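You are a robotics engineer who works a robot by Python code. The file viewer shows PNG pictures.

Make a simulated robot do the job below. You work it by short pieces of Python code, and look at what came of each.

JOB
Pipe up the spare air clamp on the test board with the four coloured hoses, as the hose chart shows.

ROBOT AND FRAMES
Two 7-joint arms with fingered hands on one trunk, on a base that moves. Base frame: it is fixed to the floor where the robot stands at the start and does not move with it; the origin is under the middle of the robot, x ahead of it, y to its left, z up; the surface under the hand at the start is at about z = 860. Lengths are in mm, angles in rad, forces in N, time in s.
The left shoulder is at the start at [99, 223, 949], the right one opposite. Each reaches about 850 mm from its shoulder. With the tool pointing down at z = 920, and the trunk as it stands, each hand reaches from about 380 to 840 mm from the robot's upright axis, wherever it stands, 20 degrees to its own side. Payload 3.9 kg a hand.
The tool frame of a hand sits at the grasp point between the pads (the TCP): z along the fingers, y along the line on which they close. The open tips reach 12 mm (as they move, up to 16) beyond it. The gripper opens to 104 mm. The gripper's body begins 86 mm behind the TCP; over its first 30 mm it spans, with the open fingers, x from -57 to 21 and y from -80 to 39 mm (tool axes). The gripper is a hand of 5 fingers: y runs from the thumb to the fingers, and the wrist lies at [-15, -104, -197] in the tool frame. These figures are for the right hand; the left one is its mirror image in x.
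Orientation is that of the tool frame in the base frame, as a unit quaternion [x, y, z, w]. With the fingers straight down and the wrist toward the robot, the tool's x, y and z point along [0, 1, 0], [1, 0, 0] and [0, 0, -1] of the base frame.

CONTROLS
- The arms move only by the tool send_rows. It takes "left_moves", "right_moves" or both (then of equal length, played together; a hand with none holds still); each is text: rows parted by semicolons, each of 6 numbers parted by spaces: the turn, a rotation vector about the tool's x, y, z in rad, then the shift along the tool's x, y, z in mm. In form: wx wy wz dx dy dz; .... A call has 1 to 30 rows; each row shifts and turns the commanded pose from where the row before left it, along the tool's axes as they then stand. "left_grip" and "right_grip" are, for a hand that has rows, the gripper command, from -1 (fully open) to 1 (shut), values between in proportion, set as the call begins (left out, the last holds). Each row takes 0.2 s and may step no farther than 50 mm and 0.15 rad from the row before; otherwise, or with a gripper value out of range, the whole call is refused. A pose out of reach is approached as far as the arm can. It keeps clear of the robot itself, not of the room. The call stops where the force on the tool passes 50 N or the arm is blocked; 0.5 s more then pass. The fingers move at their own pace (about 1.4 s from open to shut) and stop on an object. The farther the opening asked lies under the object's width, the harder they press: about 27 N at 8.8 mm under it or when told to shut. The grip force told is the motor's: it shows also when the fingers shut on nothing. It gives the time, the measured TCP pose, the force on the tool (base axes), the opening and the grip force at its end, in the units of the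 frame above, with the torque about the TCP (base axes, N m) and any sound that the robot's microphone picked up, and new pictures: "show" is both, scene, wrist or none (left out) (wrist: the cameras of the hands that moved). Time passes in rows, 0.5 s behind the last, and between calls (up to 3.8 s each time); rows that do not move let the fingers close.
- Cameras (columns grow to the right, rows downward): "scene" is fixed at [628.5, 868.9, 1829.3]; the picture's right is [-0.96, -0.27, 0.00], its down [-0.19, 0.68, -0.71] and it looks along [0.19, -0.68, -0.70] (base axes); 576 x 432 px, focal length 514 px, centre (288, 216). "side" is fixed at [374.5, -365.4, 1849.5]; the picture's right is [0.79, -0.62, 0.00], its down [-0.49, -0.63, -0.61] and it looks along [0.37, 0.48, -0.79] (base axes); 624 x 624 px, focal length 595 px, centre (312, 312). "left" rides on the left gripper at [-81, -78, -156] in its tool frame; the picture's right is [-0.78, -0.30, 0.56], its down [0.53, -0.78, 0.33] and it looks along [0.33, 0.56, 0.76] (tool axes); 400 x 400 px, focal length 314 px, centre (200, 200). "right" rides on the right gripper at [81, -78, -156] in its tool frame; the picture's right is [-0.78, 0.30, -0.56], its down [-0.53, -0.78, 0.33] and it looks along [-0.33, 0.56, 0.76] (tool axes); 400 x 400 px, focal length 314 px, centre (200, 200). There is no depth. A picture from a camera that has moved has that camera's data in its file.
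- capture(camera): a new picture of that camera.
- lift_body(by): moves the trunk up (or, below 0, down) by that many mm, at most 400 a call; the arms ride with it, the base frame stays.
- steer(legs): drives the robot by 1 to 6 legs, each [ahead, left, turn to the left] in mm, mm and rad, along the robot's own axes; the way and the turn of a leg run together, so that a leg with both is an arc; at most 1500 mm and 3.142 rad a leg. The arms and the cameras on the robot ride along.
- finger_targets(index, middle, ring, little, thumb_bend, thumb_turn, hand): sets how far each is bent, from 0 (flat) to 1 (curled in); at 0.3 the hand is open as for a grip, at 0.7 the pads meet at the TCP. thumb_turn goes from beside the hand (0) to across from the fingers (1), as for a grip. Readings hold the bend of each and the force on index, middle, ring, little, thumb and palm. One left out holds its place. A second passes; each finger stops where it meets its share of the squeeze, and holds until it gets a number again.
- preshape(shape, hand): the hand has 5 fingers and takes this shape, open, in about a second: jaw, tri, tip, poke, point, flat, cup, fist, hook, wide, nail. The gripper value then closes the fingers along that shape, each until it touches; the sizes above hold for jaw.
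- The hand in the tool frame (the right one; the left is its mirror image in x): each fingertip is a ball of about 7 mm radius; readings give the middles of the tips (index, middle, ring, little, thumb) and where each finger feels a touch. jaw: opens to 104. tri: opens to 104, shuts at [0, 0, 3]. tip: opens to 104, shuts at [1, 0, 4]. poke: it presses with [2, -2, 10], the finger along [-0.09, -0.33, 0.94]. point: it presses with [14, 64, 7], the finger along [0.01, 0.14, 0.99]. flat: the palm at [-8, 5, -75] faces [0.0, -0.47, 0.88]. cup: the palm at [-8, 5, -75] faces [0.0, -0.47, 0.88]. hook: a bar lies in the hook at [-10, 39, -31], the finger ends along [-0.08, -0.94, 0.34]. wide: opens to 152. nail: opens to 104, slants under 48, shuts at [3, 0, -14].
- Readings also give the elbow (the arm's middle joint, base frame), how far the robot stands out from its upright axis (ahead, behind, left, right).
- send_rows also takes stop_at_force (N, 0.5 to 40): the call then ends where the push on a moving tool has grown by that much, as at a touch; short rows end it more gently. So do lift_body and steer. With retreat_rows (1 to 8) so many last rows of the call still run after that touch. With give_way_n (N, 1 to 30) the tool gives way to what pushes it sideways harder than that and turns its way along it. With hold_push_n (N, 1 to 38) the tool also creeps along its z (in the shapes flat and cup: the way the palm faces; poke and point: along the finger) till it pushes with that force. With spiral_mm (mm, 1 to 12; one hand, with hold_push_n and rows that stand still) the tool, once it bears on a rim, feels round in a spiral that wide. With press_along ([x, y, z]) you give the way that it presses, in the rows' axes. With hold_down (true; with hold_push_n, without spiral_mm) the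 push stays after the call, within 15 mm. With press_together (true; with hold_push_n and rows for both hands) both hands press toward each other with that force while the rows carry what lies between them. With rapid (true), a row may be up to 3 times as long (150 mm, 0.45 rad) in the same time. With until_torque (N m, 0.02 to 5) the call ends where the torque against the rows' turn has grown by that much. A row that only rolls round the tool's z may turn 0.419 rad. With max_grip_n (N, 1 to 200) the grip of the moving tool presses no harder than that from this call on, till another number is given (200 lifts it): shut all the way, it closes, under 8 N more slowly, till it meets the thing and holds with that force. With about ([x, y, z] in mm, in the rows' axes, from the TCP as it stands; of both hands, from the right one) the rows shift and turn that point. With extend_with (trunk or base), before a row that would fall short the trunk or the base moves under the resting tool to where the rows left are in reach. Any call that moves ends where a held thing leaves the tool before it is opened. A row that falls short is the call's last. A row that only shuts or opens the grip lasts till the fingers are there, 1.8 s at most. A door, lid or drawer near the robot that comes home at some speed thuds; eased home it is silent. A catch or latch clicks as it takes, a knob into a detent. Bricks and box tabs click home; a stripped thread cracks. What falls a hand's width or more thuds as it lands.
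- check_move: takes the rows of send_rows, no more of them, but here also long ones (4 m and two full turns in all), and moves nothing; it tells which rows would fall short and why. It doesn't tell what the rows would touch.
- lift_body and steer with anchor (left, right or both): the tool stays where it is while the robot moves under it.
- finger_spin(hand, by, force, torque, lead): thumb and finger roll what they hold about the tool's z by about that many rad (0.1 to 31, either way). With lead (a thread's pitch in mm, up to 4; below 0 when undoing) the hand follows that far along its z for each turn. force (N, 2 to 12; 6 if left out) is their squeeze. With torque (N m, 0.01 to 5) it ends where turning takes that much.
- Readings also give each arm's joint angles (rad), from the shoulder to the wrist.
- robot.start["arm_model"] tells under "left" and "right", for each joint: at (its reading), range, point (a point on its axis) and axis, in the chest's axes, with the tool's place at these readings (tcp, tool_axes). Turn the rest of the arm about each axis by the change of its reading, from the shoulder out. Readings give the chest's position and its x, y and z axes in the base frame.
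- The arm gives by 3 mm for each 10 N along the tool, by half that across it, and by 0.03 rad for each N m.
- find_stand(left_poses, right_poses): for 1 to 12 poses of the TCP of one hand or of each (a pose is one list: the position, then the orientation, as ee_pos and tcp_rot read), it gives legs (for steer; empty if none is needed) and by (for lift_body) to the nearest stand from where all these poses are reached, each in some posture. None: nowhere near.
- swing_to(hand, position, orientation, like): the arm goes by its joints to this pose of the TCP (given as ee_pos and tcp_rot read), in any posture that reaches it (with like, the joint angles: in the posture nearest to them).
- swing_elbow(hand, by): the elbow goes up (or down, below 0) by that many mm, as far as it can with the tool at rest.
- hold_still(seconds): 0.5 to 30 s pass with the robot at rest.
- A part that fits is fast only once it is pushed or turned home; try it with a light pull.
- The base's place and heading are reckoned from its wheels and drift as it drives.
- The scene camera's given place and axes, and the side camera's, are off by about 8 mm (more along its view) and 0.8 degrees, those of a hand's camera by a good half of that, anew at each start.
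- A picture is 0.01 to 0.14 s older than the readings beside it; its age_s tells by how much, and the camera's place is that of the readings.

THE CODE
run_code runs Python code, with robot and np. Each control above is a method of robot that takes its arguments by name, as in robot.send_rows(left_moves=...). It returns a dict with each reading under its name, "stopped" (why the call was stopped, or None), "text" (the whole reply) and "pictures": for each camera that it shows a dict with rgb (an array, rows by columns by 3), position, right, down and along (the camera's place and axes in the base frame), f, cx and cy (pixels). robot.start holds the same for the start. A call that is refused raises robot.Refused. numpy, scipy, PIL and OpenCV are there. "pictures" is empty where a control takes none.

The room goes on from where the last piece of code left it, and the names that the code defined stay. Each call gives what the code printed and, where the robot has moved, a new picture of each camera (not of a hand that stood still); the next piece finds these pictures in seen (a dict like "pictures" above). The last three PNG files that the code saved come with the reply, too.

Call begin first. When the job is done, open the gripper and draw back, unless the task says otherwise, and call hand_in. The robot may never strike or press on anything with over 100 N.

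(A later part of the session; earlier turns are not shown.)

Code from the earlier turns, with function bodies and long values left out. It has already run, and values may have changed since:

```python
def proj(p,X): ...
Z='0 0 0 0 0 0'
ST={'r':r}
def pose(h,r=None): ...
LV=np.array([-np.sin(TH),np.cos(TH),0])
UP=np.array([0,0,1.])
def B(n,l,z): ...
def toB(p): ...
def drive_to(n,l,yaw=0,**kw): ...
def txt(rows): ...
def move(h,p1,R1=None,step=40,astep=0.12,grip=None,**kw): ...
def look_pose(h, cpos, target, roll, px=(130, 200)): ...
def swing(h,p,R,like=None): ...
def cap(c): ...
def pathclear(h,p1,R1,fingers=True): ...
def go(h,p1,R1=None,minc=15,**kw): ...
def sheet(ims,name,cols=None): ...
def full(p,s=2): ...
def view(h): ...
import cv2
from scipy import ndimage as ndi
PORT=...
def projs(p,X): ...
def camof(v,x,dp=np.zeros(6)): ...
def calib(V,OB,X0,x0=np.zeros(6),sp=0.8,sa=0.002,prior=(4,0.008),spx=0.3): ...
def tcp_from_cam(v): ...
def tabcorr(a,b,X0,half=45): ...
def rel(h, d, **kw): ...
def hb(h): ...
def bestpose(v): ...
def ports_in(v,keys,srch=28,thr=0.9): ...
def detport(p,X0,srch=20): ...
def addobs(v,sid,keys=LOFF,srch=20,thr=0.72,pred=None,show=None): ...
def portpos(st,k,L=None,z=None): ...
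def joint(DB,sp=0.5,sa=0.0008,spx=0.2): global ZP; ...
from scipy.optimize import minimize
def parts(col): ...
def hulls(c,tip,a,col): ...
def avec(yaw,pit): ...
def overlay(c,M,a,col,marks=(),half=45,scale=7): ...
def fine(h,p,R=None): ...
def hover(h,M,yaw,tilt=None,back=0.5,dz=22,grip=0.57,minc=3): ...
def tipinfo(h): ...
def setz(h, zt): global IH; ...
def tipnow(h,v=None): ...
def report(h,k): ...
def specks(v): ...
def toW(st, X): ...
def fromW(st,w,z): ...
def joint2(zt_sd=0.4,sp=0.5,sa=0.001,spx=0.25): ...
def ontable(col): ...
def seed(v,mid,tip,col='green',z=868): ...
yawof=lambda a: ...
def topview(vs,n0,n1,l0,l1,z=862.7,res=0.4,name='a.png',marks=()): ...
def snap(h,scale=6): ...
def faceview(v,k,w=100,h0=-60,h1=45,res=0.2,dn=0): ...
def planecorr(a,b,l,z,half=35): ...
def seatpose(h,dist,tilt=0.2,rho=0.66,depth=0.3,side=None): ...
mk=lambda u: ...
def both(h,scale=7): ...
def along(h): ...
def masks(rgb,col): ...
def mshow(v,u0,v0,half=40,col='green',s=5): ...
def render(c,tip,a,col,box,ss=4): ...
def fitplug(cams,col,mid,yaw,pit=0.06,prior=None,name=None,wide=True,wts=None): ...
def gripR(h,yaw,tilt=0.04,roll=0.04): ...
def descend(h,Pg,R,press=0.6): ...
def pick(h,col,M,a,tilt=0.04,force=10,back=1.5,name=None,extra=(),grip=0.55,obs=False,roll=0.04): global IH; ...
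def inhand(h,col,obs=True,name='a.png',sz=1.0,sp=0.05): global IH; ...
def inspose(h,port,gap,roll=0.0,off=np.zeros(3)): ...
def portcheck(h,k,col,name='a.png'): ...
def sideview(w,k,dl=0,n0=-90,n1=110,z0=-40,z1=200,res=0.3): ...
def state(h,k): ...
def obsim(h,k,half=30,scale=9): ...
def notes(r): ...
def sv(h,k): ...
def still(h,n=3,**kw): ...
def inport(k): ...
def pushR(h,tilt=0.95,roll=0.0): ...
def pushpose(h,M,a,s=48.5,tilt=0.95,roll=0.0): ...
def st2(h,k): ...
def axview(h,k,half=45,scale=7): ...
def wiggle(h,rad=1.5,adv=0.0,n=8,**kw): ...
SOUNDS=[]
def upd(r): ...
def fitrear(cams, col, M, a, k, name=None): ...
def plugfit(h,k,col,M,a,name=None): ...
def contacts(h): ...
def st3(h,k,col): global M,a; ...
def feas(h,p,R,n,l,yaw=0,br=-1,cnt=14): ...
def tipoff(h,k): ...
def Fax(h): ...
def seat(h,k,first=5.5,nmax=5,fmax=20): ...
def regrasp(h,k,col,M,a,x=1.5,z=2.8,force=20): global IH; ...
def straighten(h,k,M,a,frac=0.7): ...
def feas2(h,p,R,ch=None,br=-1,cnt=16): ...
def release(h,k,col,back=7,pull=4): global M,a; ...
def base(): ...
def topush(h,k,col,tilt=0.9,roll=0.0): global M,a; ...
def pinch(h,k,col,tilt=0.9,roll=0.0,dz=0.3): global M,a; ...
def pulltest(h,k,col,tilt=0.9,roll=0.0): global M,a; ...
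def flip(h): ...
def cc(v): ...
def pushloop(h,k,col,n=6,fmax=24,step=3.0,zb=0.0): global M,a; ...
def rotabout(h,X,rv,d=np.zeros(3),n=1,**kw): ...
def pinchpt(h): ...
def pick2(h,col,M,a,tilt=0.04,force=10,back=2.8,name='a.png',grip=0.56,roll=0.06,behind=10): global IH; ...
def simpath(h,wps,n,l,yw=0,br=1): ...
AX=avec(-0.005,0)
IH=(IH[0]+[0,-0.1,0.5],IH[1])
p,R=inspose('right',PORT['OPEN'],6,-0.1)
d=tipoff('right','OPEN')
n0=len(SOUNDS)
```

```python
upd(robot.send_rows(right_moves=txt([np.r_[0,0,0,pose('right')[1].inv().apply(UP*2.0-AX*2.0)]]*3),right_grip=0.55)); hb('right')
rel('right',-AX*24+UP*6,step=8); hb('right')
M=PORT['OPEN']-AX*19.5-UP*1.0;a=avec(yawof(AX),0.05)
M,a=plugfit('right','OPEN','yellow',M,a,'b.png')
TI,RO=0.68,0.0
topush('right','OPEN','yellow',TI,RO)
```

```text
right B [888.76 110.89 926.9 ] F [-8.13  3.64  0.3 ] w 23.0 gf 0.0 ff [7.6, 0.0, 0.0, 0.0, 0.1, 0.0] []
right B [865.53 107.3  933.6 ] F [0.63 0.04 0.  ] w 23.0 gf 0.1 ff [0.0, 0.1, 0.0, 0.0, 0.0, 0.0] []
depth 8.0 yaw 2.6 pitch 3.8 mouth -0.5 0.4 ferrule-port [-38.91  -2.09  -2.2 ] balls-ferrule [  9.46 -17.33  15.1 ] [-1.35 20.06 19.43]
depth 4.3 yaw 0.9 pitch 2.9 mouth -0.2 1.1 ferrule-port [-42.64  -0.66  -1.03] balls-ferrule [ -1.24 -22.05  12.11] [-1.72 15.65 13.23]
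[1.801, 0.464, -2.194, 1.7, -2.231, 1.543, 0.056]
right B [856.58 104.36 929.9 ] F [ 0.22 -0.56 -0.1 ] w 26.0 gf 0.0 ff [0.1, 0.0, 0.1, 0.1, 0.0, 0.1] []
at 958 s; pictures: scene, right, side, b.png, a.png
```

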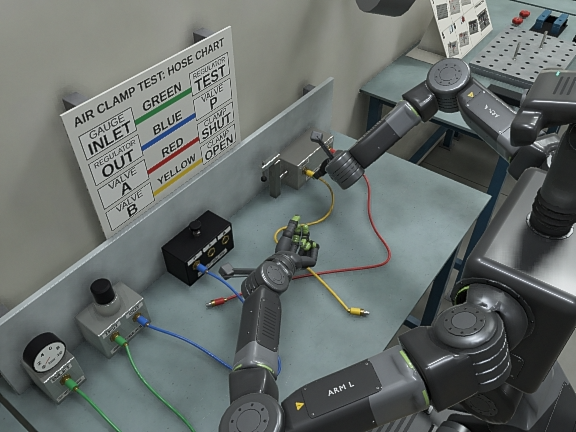

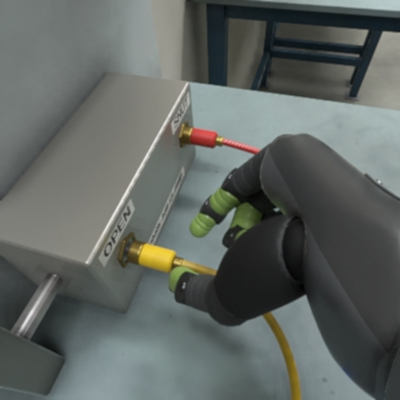

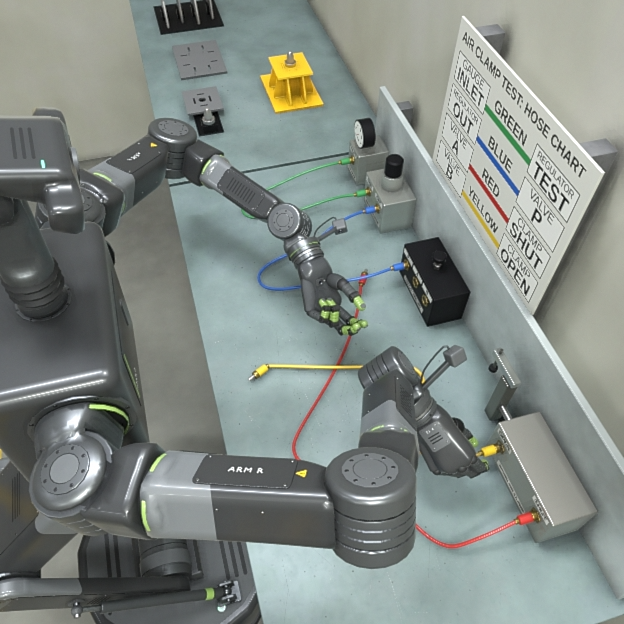

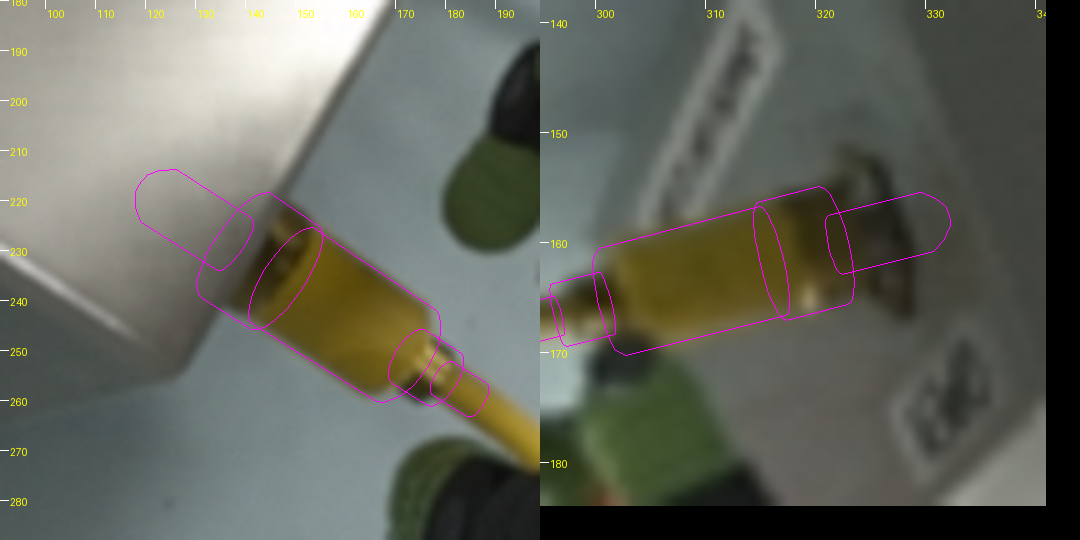

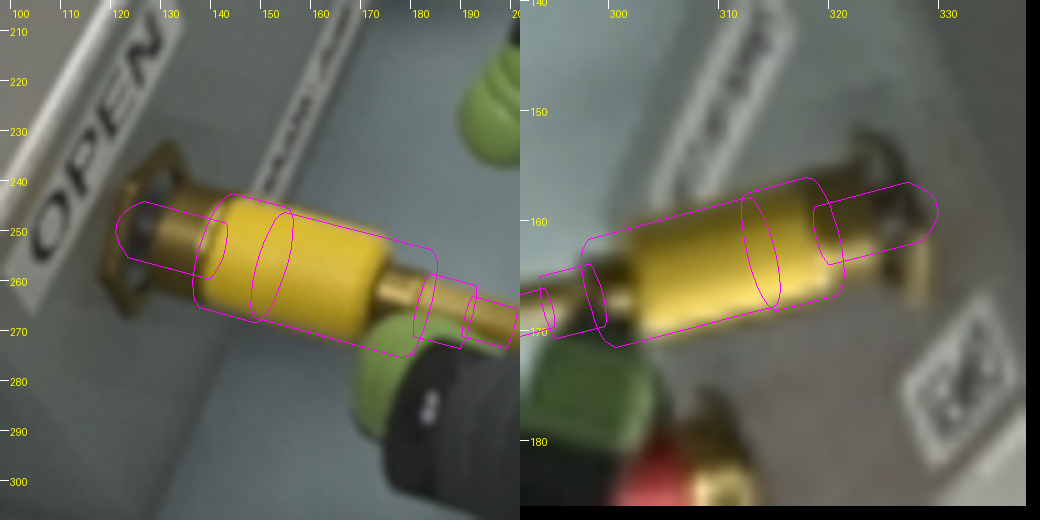

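```python
def yedge(c,M,a):
    u=c['position']-M;u-=a*(u@a);u/=np.linalg.norm(u);w=np.cross(a,u)
    ss=np.arange(6,42,0.25);prof=np.zeros(len(ss))
    for t in np.linspace(-0.7,0.7,9):
        X=M+a*(30-ss)[:,None]+7.4*(np.cos(t)*u+np.sin(t)*w)
        uv=(projs(c,X)-0.5).astype(np.float32)
        px=cv2.remap(c['rgb'].astype(np.float32),uv[None,:,0],uv[None,:,1],cv2.INTER_LINEAR)[0]
        prof+=((px[:,0]+px[:,1])/2-1.3*px[:,2])/9
    best=max((prof[i:i+24].mean()-prof[i-16:i].mean(),ss[i]) for i in range(16,len(ss)-24))
    return 22-best[1]+0.12,best[0]
fitrear0=fitrear if 'fitrear0' not in globals() else fitrear0
def fitrear(cams,col,M,a,k,name=None):
    if col!='yellow': return fitrear0(cams,col,M,a,k,name)
    for it in range(2):
        dl,sc_=yedge(cams[0],M,a);M=M+a*dl
    dep=(M+30*a-PORT[k])@AX;base=[]
    for c in cams:
        uv=proj(c,M);sc=314/np.linalg.norm(M-c['position']);r=int(42*sc)+4
        box=np.array([max(0,int(uv[0])-r),max(0,int(uv[1])-r),min(400,int(uv[0])+r),min(400,int(uv[1])+r)])
        m,b,st,oc=masks(c['rgb'][box[1]:box[3],box[0]:box[2]],col);m1,b1,s1=render(c,M+30*a,a,col,box)
        dm=ndi.distance_transform_edt(m1<0.5);db=ndi.distance_transform_edt((b1+s1)<0.5)
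        base.append((c,box,sc,m,(dm<4*sc+1)*(dm<db)*(1-np.clip(oc+ndi.grey_opening(st,size=(4,4)),0,1))))
    e=np.cross(UP,AX)
    def un(x):
        a=avec(x[0]/30,x[1]/30);return PORT[k]+e*x[2]+UP*x[3]+a*(dep-30),a
    def cost(x,bl):
        M,a=un(x);t=3*(x[2]**2+x[3]**2)/0.8**2
        for c,box,sc,m,w in base:
            m1,b1,s1=render(c,M+30*a,a,col,box);q=(m1+b1-m)*w
            t+=((cv2.GaussianBlur(q,(0,0),bl) if bl else q)**2).sum()/sc*2
        return t
    x=np.array([yawof(a)*30,np.arcsin(a[2])*30,0,0])
    for bl,s_ in ((1.5,1.2),(0.6,0.6),(0,0.4)):
        x=minimize(cost,x,args=(bl,),method='Nelder-Mead',options=dict(initial_simplex=np.vstack([x,x+np.eye(4)*s_]),xatol=0.03,fatol=0.02,maxfev=300)).x
    M,a=un(x);dl,_=yedge(cams[0],M,a);M=M+a*dl
    print('depth %.1f yaw %.1f pitch %.1f mouth %.1f %.1f'%(dep+dl,np.degrees(x[0]/30-yawof(AX)),np.degrees(x[1]/30),x[2],x[3]),end=' ')
    if name: sheet([overlay(c,M,a,col,half=int(36*314/np.linalg.norm(M-c['position'])),scale=max(4,int(np.linalg.norm(M-c['position'])/40))) for c in cams],name)
    return M,a
M=M+a*5
M,a=plugfit('right','OPEN','yellow',M,a,'a.png')
```

```text
depth 11.4 yaw 2.3 pitch 2.3 mouth -0.1 0.5 ferrule-port [-35.56  -1.33  -0.91] balls-ferrule [ -8.33 -21.39  11.99] [-8.81 16.31 13.12]
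at 958 s; pictures: a.png
```

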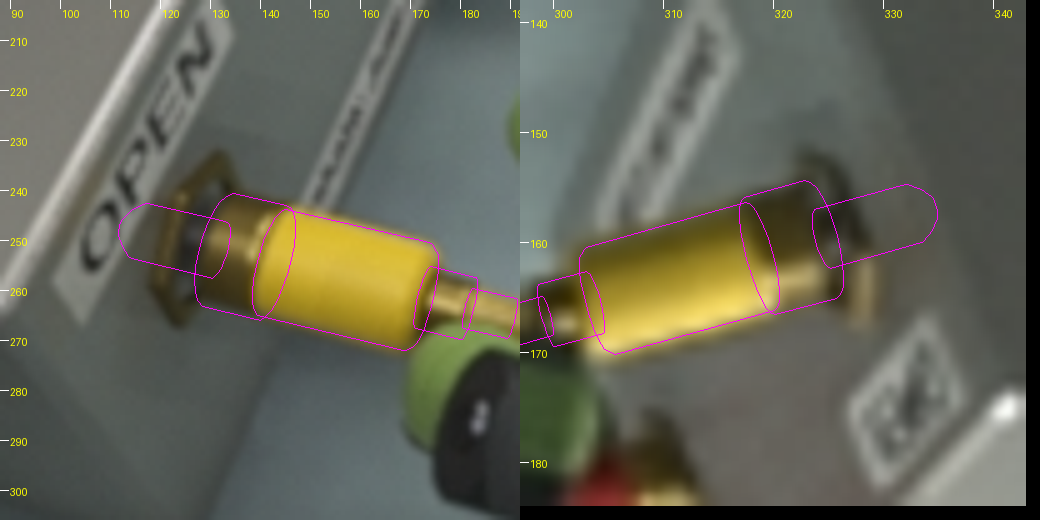

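```python
def softpinch(h,k,col,tilt,roll,dz=-1.5):
    global M,a
    p,R=pushpose(h,M,a,49,tilt,roll)
    fine(h,p+UP*dz,R); fine(h,p+UP*dz)
    M,a=plugfit(h,k,col,M,a); hb(h)
    upd(robot.send_rows(**{h+'_moves':';'.join([Z]*8),h+'_grip':1.0},max_grip_n=8))
    st3(h,k,col);cs=[contacts(h)]
    still(h,1);cs.append(contacts(h));print(cs[-1])
    if all(x is not None for c in cs for x in c): print('mean contact z',np.mean([x[2] for c in cs for x in c]).round(2))
    M,a=plugfit(h,k,col,M,a,'a.png')
softpinch('right','OPEN','yellow',TI,RO)
```

```text
depth 10.0 yaw -1.2 pitch -3.0 mouth 0.0 0.1 ferrule-port [-36.95   0.97   2.02] balls-ferrule [  1.8  -20.93  -6.57] [ 1.29 16.77 -5.6 ]
right B [865.71 107.37 915.  ] F [ 0.09  0.58 -0.6 ] w 26.0 gf 0.1 ff [0.0, 0.0, 0.0, 0.0, 0.0, 0.0] []
F [-1.08  0.33  0.11] ff [6.9 7.3] gf 8.2 contacts [2.88 3.39 2.01] [ 1.2  -5.61  0.41]
depth 9.1 yaw -0.3 pitch -1.5 mouth -0.4 0.2 ferrule-port [-37.9   -0.03   1.22] balls-ferrule [  1.58 -10.41  -4.34] [ 0.23  9.71 -3.93]
[array([3.21, 3.89, 1.75]), array([ 0.28, -5.09,  1.07])]
mean contact z 1.31
depth 9.2 yaw 0.5 pitch -0.3 mouth -0.2 0.4 ferrule-port [-37.81  -0.4    0.63] balls-ferrule [  1.48 -10.07  -3.83] [ 0.13 10.04 -3.42]
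at 962 s; pictures: scene, right, side, a.png
```

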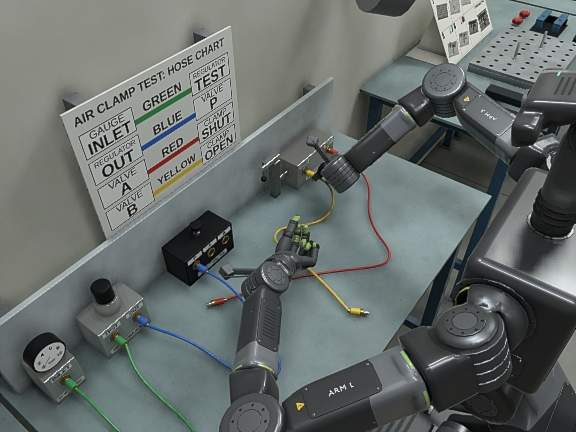

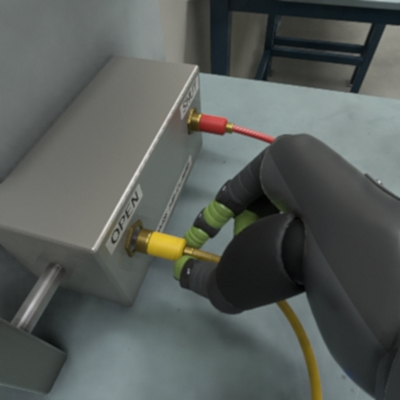

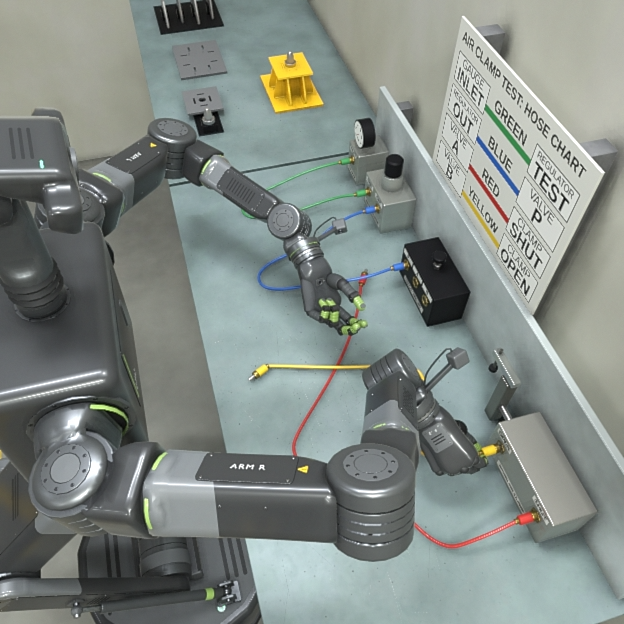

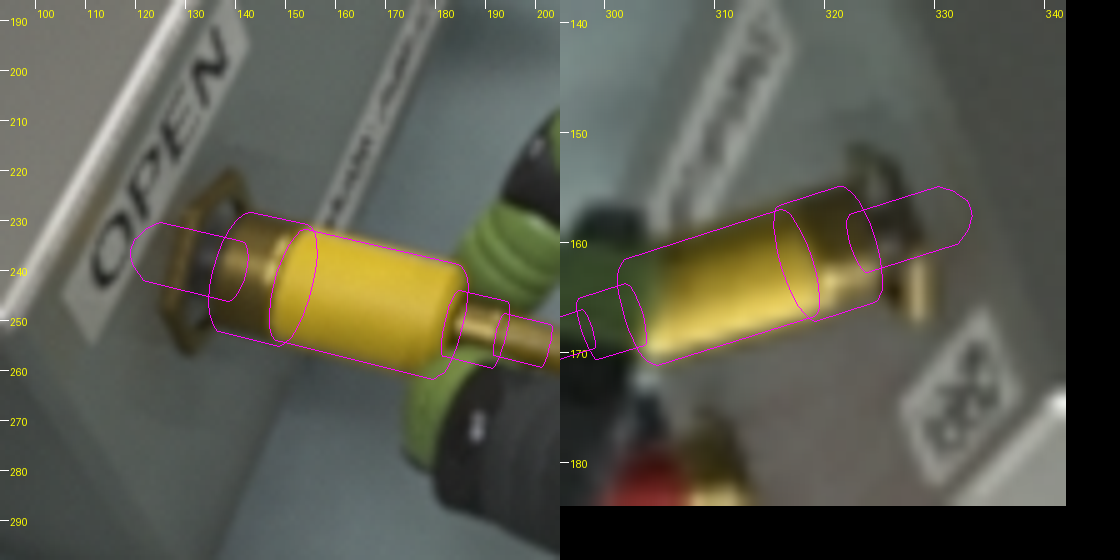

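```python
import inspect
rel('right',UP*0.8+AX*1.5,step=1.0,max_grip_n=27); st3('right','OPEN','yellow')
ok=pushloop('right','OPEN','yellow',n=8,fmax=24,zb=1.2);print(ok,SOUNDS)
```

```text
F [-6.63 -2.01  0.  ] ff [21.2 14.4] gf 27.2 contacts [ 0.71  2.89 -0.24] [ 4.15 -4.01  2.32]
depth 10.6 yaw 3.4 pitch -2.9 mouth 0.1 0.5 ferrule-port [-36.35  -1.87   2.28] balls-ferrule [-0.28 -6.86 -3.34] [-6.63  6.36 -6.89]
F [-8.39 -2.18 -0.6 ] ff [22.6 13.8] gf 26.9 contacts [ 0.65  3.79 -0.18] [ 3.84 -3.41  2.72]
depth 9.4 yaw 0.6 pitch -3.3 mouth 0.5 0.9 ferrule-port [-37.55   0.26   3.04] balls-ferrule [ 0.58 -7.44 -4.86] [-5.78  5.78 -8.39]
F [-13.5   -0.99   0.3 ] ff [22.7 12.2] gf 27.4 contacts [0.81 1.72 1.88] [ 3.59 -2.6   2.23]
depth 11.7 yaw 2.0 pitch -3.6 mouth 0.1 0.7 ferrule-port [-35.19  -0.89   2.92] balls-ferrule [ 0.71 -6.91 -5.82] [-5.76  5.21 -8.42]
   >> ['heard: snap']
F [-11.62  -3.25   0.  ] ff [23.5 10.2] gf 27.3 contacts [0.89 2.21 1.29] [ 3.43 -4.09  3.9 ]
depth 14.0 yaw 2.3 pitch -3.1 mouth -0.2 0.7 ferrule-port [-32.88  -1.38   2.52] balls-ferrule [ 1.33 -6.15 -7.01] [ -4.85   5.58 -10.11]
True [(317.1, ['heard: snap']), (354.9, ['heard: snap']), (483.1, ['right hand out of reach, approached as far as the arm can: row 5 (row 5: joint 6, 7 at its end (1 is at the shoulder); short by 7.0 mm and 0.105 rad)']), (486.8, ['right hand out of reach, approached as far as the arm can: row 1 (row 1: joint 6, 7 at its end (1 is at the shoulder); short by 11.0 mm and 0.087 rad)']), (508.0, ['heard: snap']), (588.9, ['heard: snap']), (678.3, ['right hand out of reach, approached as far as the arm can: row 5 (row 5: joint 2 at its end (1 is at the shoulder); short by 11.0 mm and 0.087 rad)']), (792.1, ['heard: snap']), (829.5, ['right hand out of reach, approached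 as far as the arm can: row 4 (row 4: joint 2 at its end (1 is at the shoulder); short by 5.0 mm and 0.07 rad)']), (965.0, ['heard: snap'])]
at 965 s; pictures: scene, right, side
```

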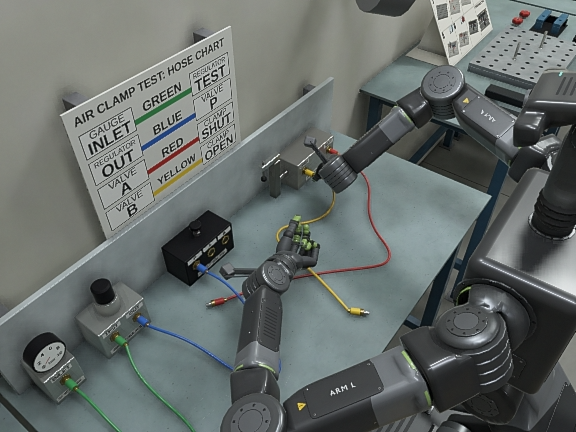

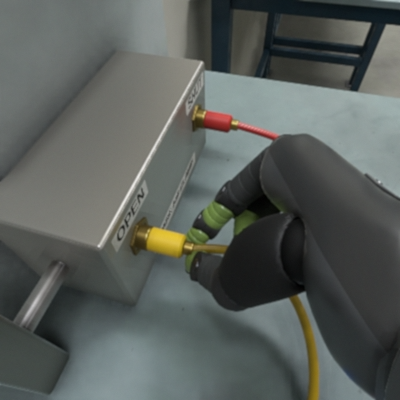

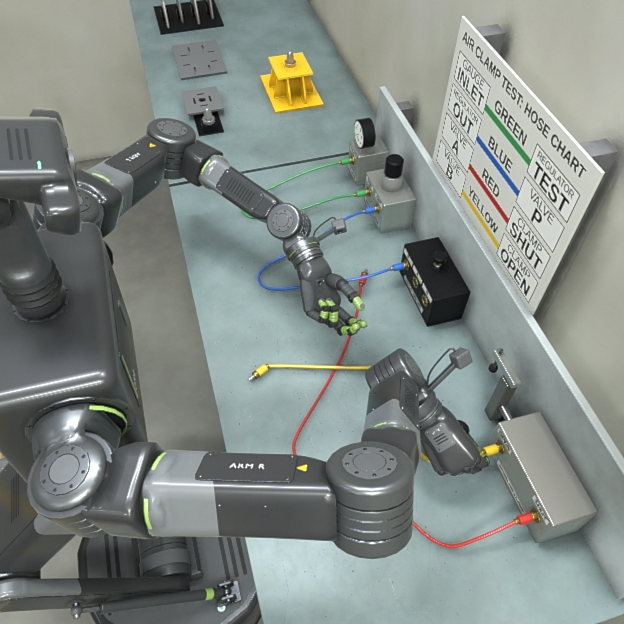

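```python
release('right','OPEN','yellow',back=7,pull=4.5)
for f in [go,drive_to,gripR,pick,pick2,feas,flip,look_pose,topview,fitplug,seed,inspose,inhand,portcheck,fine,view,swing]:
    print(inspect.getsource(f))
```

```text
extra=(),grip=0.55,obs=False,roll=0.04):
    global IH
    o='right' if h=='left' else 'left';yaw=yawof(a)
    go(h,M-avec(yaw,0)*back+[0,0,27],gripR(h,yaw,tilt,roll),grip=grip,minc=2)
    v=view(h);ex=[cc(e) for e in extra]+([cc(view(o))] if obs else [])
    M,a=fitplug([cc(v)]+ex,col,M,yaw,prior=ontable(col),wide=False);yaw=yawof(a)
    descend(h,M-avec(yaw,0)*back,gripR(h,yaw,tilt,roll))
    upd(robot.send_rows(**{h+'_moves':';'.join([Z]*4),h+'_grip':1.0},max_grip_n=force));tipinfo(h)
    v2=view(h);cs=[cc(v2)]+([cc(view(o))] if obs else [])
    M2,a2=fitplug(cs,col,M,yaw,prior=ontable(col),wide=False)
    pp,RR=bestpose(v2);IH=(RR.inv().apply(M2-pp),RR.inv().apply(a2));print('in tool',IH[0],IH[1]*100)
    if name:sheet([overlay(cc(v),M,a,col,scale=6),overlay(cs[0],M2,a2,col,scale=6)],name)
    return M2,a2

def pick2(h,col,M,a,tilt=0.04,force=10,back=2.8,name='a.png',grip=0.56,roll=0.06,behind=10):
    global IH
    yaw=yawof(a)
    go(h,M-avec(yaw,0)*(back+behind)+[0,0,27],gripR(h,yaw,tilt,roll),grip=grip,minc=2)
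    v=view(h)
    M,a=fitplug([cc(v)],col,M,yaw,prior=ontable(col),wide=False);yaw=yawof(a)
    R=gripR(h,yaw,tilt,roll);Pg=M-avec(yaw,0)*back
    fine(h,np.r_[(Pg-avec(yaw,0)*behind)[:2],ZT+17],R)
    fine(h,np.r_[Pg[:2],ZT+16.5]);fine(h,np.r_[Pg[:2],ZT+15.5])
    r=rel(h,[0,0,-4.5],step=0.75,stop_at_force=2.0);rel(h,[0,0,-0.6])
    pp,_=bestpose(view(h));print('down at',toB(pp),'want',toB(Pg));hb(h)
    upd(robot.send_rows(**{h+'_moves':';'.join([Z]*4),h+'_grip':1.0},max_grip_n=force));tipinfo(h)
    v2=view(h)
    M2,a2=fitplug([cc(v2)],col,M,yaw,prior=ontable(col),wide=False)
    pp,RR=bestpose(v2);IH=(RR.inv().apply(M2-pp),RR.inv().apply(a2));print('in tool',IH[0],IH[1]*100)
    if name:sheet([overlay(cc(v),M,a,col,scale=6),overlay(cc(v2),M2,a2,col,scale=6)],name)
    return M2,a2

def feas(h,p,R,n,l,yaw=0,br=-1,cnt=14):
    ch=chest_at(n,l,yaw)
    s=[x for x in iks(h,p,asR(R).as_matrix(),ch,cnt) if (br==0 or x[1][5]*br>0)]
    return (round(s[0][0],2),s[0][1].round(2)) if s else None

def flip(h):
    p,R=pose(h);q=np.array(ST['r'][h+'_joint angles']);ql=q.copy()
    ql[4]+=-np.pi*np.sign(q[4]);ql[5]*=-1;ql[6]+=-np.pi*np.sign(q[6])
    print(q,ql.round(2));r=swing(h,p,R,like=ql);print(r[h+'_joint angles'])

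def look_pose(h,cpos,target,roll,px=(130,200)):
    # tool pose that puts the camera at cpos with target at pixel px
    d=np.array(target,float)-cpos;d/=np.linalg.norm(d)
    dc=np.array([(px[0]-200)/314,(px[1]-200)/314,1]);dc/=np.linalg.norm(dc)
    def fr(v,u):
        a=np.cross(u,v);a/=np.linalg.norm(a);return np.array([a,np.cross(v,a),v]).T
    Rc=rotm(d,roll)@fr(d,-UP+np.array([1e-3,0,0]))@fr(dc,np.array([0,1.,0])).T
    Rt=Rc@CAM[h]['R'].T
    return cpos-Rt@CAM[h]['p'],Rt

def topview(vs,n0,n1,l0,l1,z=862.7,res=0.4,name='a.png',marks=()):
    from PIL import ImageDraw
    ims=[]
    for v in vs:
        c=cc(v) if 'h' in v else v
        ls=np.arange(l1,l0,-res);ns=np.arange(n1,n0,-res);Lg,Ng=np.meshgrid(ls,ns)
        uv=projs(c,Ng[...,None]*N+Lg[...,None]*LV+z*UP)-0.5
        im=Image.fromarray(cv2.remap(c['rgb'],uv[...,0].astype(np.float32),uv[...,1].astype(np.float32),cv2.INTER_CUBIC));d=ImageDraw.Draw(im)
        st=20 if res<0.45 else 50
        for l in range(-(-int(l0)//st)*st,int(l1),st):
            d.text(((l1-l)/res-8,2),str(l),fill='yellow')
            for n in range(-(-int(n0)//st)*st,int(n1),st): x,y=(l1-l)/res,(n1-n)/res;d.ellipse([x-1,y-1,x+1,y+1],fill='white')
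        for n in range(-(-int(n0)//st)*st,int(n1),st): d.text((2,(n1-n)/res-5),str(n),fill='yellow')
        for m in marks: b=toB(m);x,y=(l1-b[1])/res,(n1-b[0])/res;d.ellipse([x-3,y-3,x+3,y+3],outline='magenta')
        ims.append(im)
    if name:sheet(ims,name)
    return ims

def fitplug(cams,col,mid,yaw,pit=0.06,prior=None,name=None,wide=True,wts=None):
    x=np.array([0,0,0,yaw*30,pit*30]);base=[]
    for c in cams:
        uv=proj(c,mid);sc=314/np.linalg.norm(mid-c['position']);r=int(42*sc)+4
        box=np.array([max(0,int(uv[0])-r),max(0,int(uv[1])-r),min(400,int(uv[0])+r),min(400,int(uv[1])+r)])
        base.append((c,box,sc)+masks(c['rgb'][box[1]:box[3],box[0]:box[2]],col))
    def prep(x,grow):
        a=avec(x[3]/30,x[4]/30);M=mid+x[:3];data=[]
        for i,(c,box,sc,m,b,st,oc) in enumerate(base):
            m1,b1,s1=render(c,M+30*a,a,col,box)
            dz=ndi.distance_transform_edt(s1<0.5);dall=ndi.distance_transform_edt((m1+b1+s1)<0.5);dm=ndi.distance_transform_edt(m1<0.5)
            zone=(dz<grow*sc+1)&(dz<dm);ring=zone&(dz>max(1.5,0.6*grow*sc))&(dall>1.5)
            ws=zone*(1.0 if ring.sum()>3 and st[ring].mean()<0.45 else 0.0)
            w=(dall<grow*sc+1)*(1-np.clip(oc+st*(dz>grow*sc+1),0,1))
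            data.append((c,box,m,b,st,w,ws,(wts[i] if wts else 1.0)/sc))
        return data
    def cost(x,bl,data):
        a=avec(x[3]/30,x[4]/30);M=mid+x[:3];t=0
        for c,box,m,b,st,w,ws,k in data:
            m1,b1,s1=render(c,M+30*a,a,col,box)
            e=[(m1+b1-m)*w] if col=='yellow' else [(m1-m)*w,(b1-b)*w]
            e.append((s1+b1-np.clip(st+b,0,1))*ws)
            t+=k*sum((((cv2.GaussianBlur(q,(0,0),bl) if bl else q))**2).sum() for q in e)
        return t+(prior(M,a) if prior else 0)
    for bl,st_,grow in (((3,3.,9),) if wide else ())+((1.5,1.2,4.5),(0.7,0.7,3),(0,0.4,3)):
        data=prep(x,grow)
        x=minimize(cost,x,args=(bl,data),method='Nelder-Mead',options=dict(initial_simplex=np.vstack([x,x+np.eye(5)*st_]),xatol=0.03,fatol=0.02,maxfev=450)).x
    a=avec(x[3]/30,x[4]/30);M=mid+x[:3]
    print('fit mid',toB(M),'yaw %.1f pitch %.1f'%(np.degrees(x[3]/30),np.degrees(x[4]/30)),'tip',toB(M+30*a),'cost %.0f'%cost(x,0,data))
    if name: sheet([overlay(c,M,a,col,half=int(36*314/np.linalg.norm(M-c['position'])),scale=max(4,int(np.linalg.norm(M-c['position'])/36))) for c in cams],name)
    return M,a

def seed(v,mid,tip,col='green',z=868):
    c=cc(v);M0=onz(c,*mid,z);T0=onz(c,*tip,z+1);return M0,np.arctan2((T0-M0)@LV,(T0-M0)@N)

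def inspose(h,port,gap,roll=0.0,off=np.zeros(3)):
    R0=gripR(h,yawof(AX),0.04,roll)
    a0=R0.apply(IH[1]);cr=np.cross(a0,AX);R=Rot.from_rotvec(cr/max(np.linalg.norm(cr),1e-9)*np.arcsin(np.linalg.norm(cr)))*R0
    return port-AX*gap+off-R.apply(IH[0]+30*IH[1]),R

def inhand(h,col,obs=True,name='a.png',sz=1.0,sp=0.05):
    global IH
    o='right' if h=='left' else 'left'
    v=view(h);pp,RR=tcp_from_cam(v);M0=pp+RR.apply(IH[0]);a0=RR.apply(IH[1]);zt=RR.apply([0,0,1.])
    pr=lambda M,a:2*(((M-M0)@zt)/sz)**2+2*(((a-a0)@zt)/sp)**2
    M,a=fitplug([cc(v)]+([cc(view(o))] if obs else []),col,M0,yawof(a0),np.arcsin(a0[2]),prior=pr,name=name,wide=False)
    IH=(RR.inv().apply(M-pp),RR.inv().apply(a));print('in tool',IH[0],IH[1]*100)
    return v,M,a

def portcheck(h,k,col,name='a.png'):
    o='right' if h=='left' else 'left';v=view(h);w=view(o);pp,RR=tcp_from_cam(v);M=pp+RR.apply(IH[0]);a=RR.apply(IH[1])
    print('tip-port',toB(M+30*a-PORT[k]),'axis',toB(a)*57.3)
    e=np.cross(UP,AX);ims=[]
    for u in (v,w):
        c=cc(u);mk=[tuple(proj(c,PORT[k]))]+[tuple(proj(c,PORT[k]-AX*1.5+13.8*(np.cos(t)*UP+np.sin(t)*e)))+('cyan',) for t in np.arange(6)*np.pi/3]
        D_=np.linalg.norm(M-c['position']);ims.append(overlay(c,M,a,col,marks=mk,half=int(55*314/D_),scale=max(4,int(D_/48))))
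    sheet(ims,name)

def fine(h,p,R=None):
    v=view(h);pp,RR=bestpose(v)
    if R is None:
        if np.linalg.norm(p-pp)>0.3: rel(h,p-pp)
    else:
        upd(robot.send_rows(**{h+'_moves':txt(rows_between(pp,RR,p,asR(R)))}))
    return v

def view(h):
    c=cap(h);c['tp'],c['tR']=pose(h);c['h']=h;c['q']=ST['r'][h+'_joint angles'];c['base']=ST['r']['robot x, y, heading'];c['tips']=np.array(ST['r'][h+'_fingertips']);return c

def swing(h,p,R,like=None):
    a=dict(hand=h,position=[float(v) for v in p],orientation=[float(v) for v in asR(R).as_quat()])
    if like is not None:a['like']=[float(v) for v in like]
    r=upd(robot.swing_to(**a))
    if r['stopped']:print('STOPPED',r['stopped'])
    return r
at 970 s; pictures: scene, right, side, a.png
```

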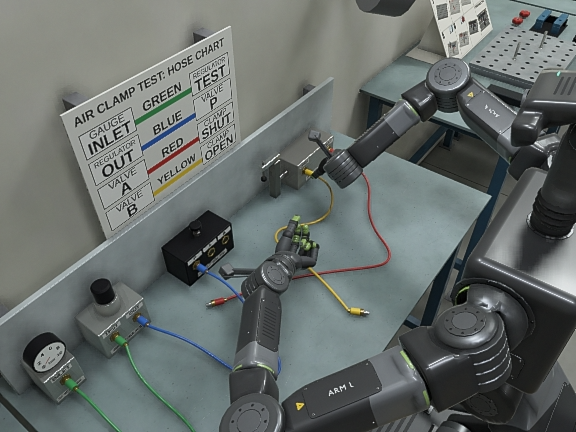

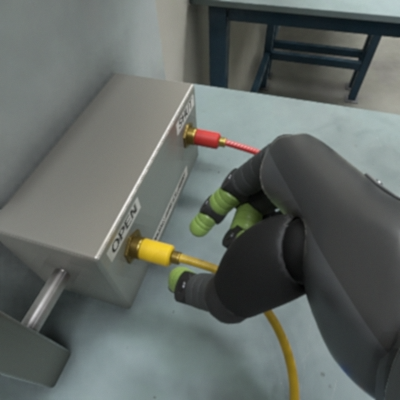

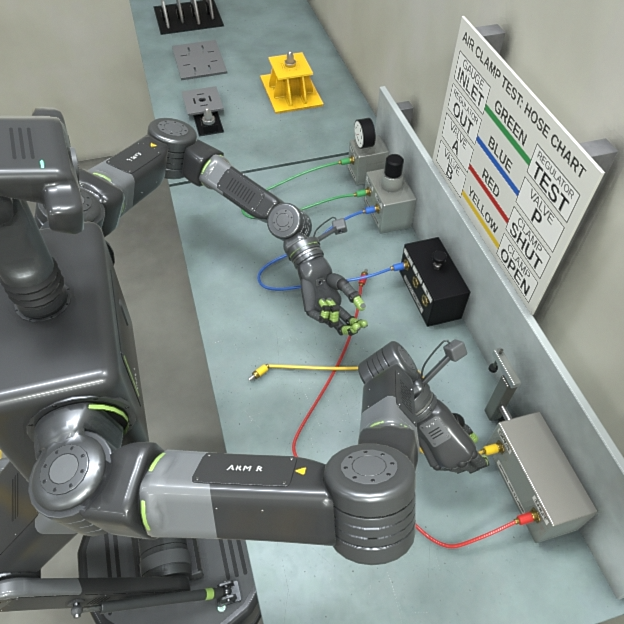

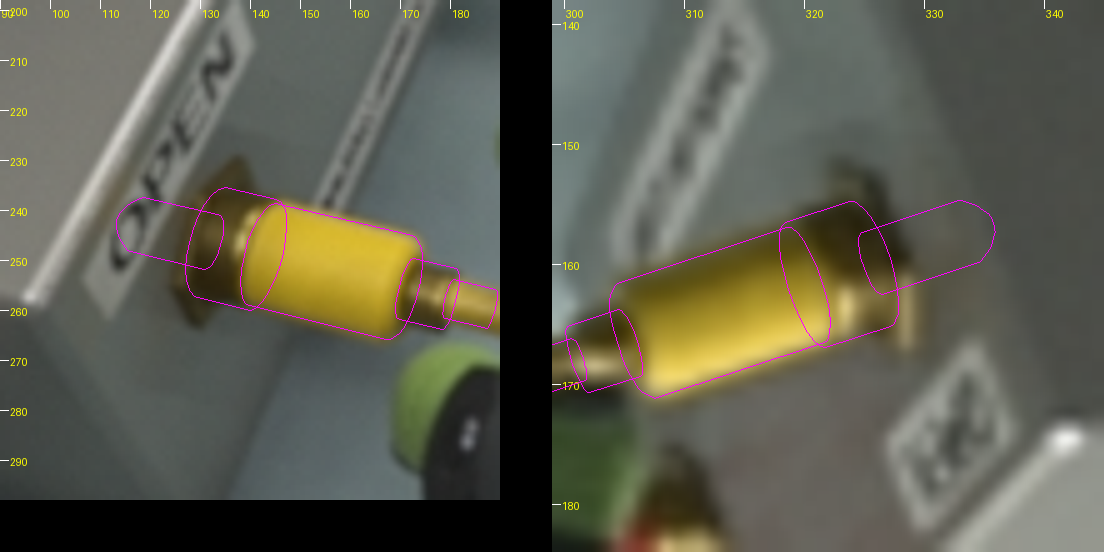

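```python
print(toB(M-PORT['OPEN']),toB(a))
rel('right',-AX*40+UP*70,step=25)
upd(robot.preshape(shape='tri',hand='right'))
upd(robot.send_rows(right_moves=';'.join([Z]*2),right_grip=0.55,max_grip_n=10))
print(ST['r']['right_joint angles'],ST['r']['left_joint angles'],base())
```

```text
[-16.19  -0.33   1.03] [ 1.    0.01 -0.02]
[1.958, 0.539, -2.121, 1.901, -2.124, 1.684, 0.023] [1.18, 0.962, -1.422, 1.948, 2.192, -0.44, 2.368] (np.float64(282.55530083946655), np.float64(338.15042801616937), np.float64(-0.004167856839910278))
at 974 s; pictures: scene, right, side
```

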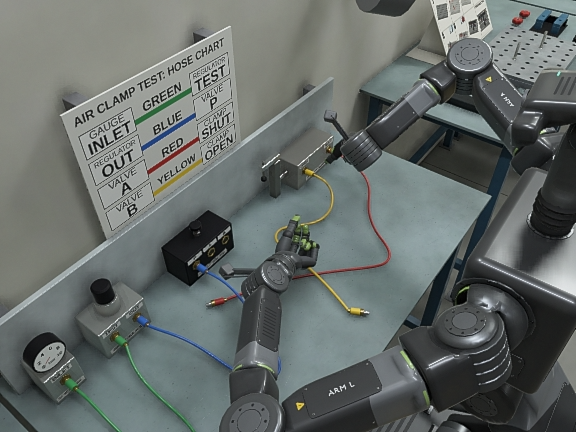

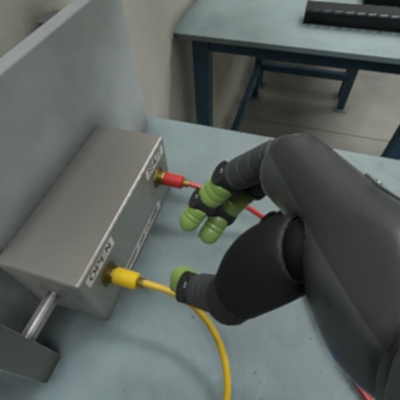

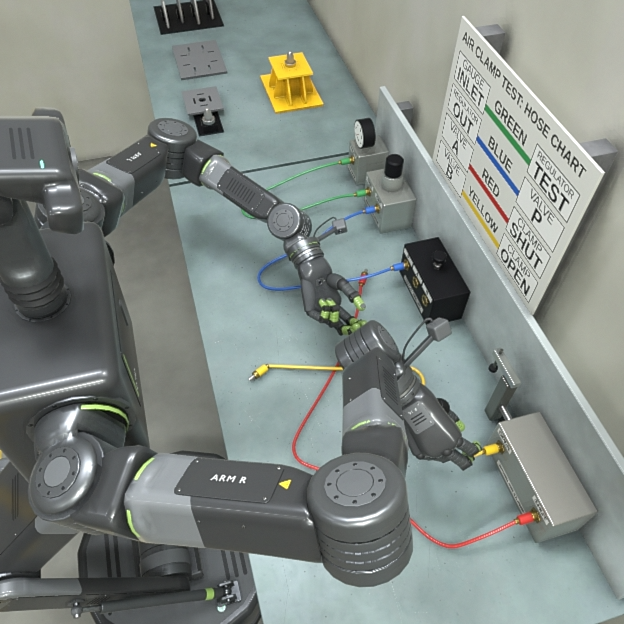

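```python
print(toB(pose('left')[0]),toB(pose('right')[0]))
pl,Rl=pose('left')
go('left',B(700,720,1080),gripR('left',np.radians(-30),0.4,0))
go('right',B(700,60,1080),gripR('right',np.radians(30),0.4,0))
s1=cap('side');s2=cap('scene')
topview([s1,s2],440,980,-100,800,z=863,res=1.2,name='a.png');
print(ST['r']['right_joint angles'],ST['r']['left_joint angles'])
```

```text
[ 737.29  369.74 1016.9 ] [ 817.36  108.69 1005.2 ]
[2.349, 1.079, -2.098, 2.349, -1.969, 1.578, -0.761] [1.773, 1.445, -1.45, 2.262, 1.044, -1.613, 1.925]
at 981 s; pictures: scene, right, left, side, a.png
```

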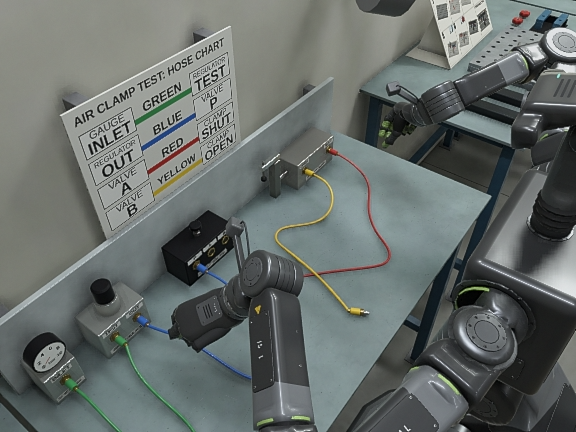

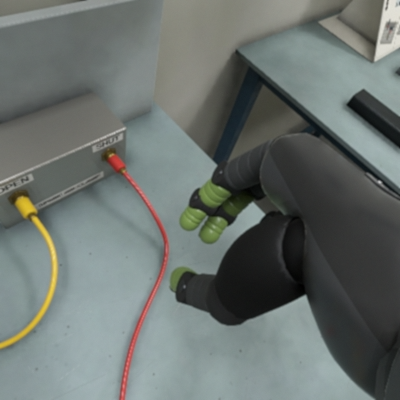

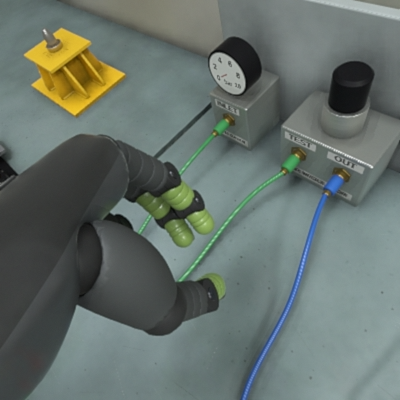

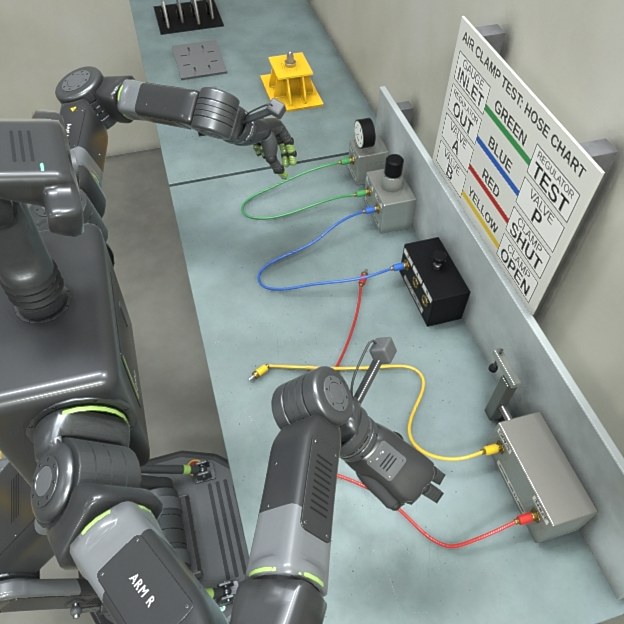

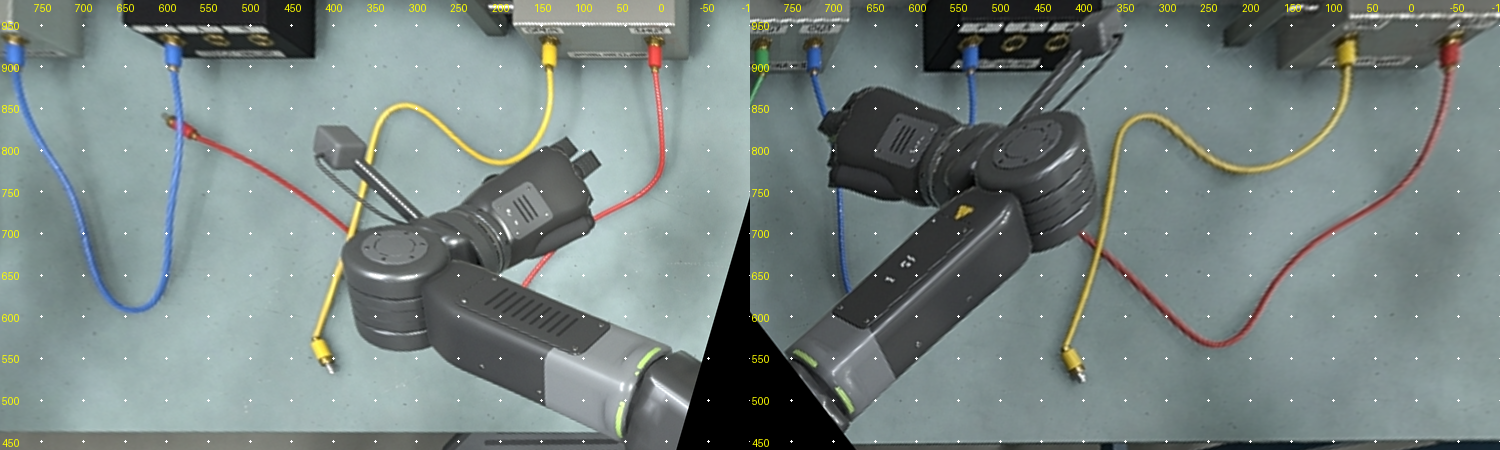

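```python
for nm,p,yaw in [('drag0',B(745,450,875),58),('drag1',B(660,430,875),45),('pick',B(730,490,875),35),('pick2',B(720,480,875),50),('insA',B(870,489,920),0),('insB',B(870,439,920),0)]:
    for st in [(290,620),(250,620),(220,600)]:
        print(nm,st,feas('right',p,gripR('right',np.radians(yaw),0.05,0),*st,br=1))
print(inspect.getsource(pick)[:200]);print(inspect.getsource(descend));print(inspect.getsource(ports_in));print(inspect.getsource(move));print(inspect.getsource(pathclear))
```

```text
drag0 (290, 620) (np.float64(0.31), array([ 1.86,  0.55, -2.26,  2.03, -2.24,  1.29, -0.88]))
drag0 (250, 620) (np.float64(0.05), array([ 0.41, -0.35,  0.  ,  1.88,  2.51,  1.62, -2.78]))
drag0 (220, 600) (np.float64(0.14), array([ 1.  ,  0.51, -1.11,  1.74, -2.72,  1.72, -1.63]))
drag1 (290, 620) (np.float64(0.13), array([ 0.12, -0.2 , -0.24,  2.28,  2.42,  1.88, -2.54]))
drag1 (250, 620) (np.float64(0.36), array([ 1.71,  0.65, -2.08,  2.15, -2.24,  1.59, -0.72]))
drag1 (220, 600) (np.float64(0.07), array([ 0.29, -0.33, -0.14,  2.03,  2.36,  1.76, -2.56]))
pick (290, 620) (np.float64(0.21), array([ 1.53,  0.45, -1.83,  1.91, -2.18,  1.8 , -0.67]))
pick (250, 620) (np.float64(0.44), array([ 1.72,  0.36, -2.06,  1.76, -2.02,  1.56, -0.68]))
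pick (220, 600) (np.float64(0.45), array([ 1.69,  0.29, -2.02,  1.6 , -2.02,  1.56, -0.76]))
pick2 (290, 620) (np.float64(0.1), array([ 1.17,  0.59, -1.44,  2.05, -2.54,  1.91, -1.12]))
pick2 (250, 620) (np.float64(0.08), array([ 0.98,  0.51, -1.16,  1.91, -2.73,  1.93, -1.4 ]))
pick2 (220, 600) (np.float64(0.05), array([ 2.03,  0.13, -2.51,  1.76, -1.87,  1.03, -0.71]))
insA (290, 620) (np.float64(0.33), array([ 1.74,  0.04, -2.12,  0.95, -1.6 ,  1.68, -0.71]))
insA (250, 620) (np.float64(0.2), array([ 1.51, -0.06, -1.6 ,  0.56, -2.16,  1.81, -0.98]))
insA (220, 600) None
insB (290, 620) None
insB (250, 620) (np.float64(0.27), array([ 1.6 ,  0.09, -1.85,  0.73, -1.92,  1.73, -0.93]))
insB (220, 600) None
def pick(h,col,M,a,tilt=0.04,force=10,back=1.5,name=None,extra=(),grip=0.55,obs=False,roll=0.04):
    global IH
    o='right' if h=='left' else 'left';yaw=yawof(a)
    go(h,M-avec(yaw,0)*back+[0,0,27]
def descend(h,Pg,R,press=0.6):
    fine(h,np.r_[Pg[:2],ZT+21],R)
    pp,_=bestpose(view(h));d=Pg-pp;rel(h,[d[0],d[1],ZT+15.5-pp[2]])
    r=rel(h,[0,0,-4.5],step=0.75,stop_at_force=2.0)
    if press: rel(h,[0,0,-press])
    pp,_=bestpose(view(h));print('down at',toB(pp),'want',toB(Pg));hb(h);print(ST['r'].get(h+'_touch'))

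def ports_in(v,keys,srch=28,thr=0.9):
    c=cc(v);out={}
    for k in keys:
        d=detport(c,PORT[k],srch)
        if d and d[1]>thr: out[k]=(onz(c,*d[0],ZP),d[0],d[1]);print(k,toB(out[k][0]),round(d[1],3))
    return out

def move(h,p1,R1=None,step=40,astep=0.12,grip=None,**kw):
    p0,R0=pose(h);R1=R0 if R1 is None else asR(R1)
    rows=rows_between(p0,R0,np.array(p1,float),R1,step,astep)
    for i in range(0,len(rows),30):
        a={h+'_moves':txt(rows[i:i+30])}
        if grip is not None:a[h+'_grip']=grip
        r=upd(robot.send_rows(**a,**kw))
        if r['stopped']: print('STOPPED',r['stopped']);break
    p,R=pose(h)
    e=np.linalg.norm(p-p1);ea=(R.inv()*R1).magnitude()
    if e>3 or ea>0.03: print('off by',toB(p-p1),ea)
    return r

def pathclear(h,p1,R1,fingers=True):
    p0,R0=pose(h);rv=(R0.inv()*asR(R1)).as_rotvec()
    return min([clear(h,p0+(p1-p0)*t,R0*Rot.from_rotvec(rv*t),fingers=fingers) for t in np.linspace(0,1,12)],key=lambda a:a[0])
at 981 s; pictures: none, as the robot has not moved
```

```python
r=drive_to(286,605);print(r['stopped'],base())
go('right',B(775,500,965),gripR('right',np.radians(22),0.5,0))
go('right',B(775,490,940))
still('right',1)
v=view('right')
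print({k:toB(PORT[k]) for k in 'PAB'})
o=ports_in(v,['A','B'],14,0.3)
topview([v],680,940,380,640,z=868,res=0.44,name='a.png');print(ST['r']['right_joint angles'])
```

```text
None (np.float64(279.6657760456702), np.float64(600.6855697524063), np.float64(-0.003167856839910277))
{'P': array([910.6, 538.1, 914.6]), 'A': array([910.2, 488.1, 914.6]), 'B': array([909.8, 438. , 914.6])}
A [910.24 485.57 914.9 ] 0.767
B [909.41 435.77 914.9 ] 0.75
[1.873, 0.36, -2.096, 1.981, -2.138, 1.59, -0.087]
at 986 s; pictures: scene, right, left, side, a.png
```

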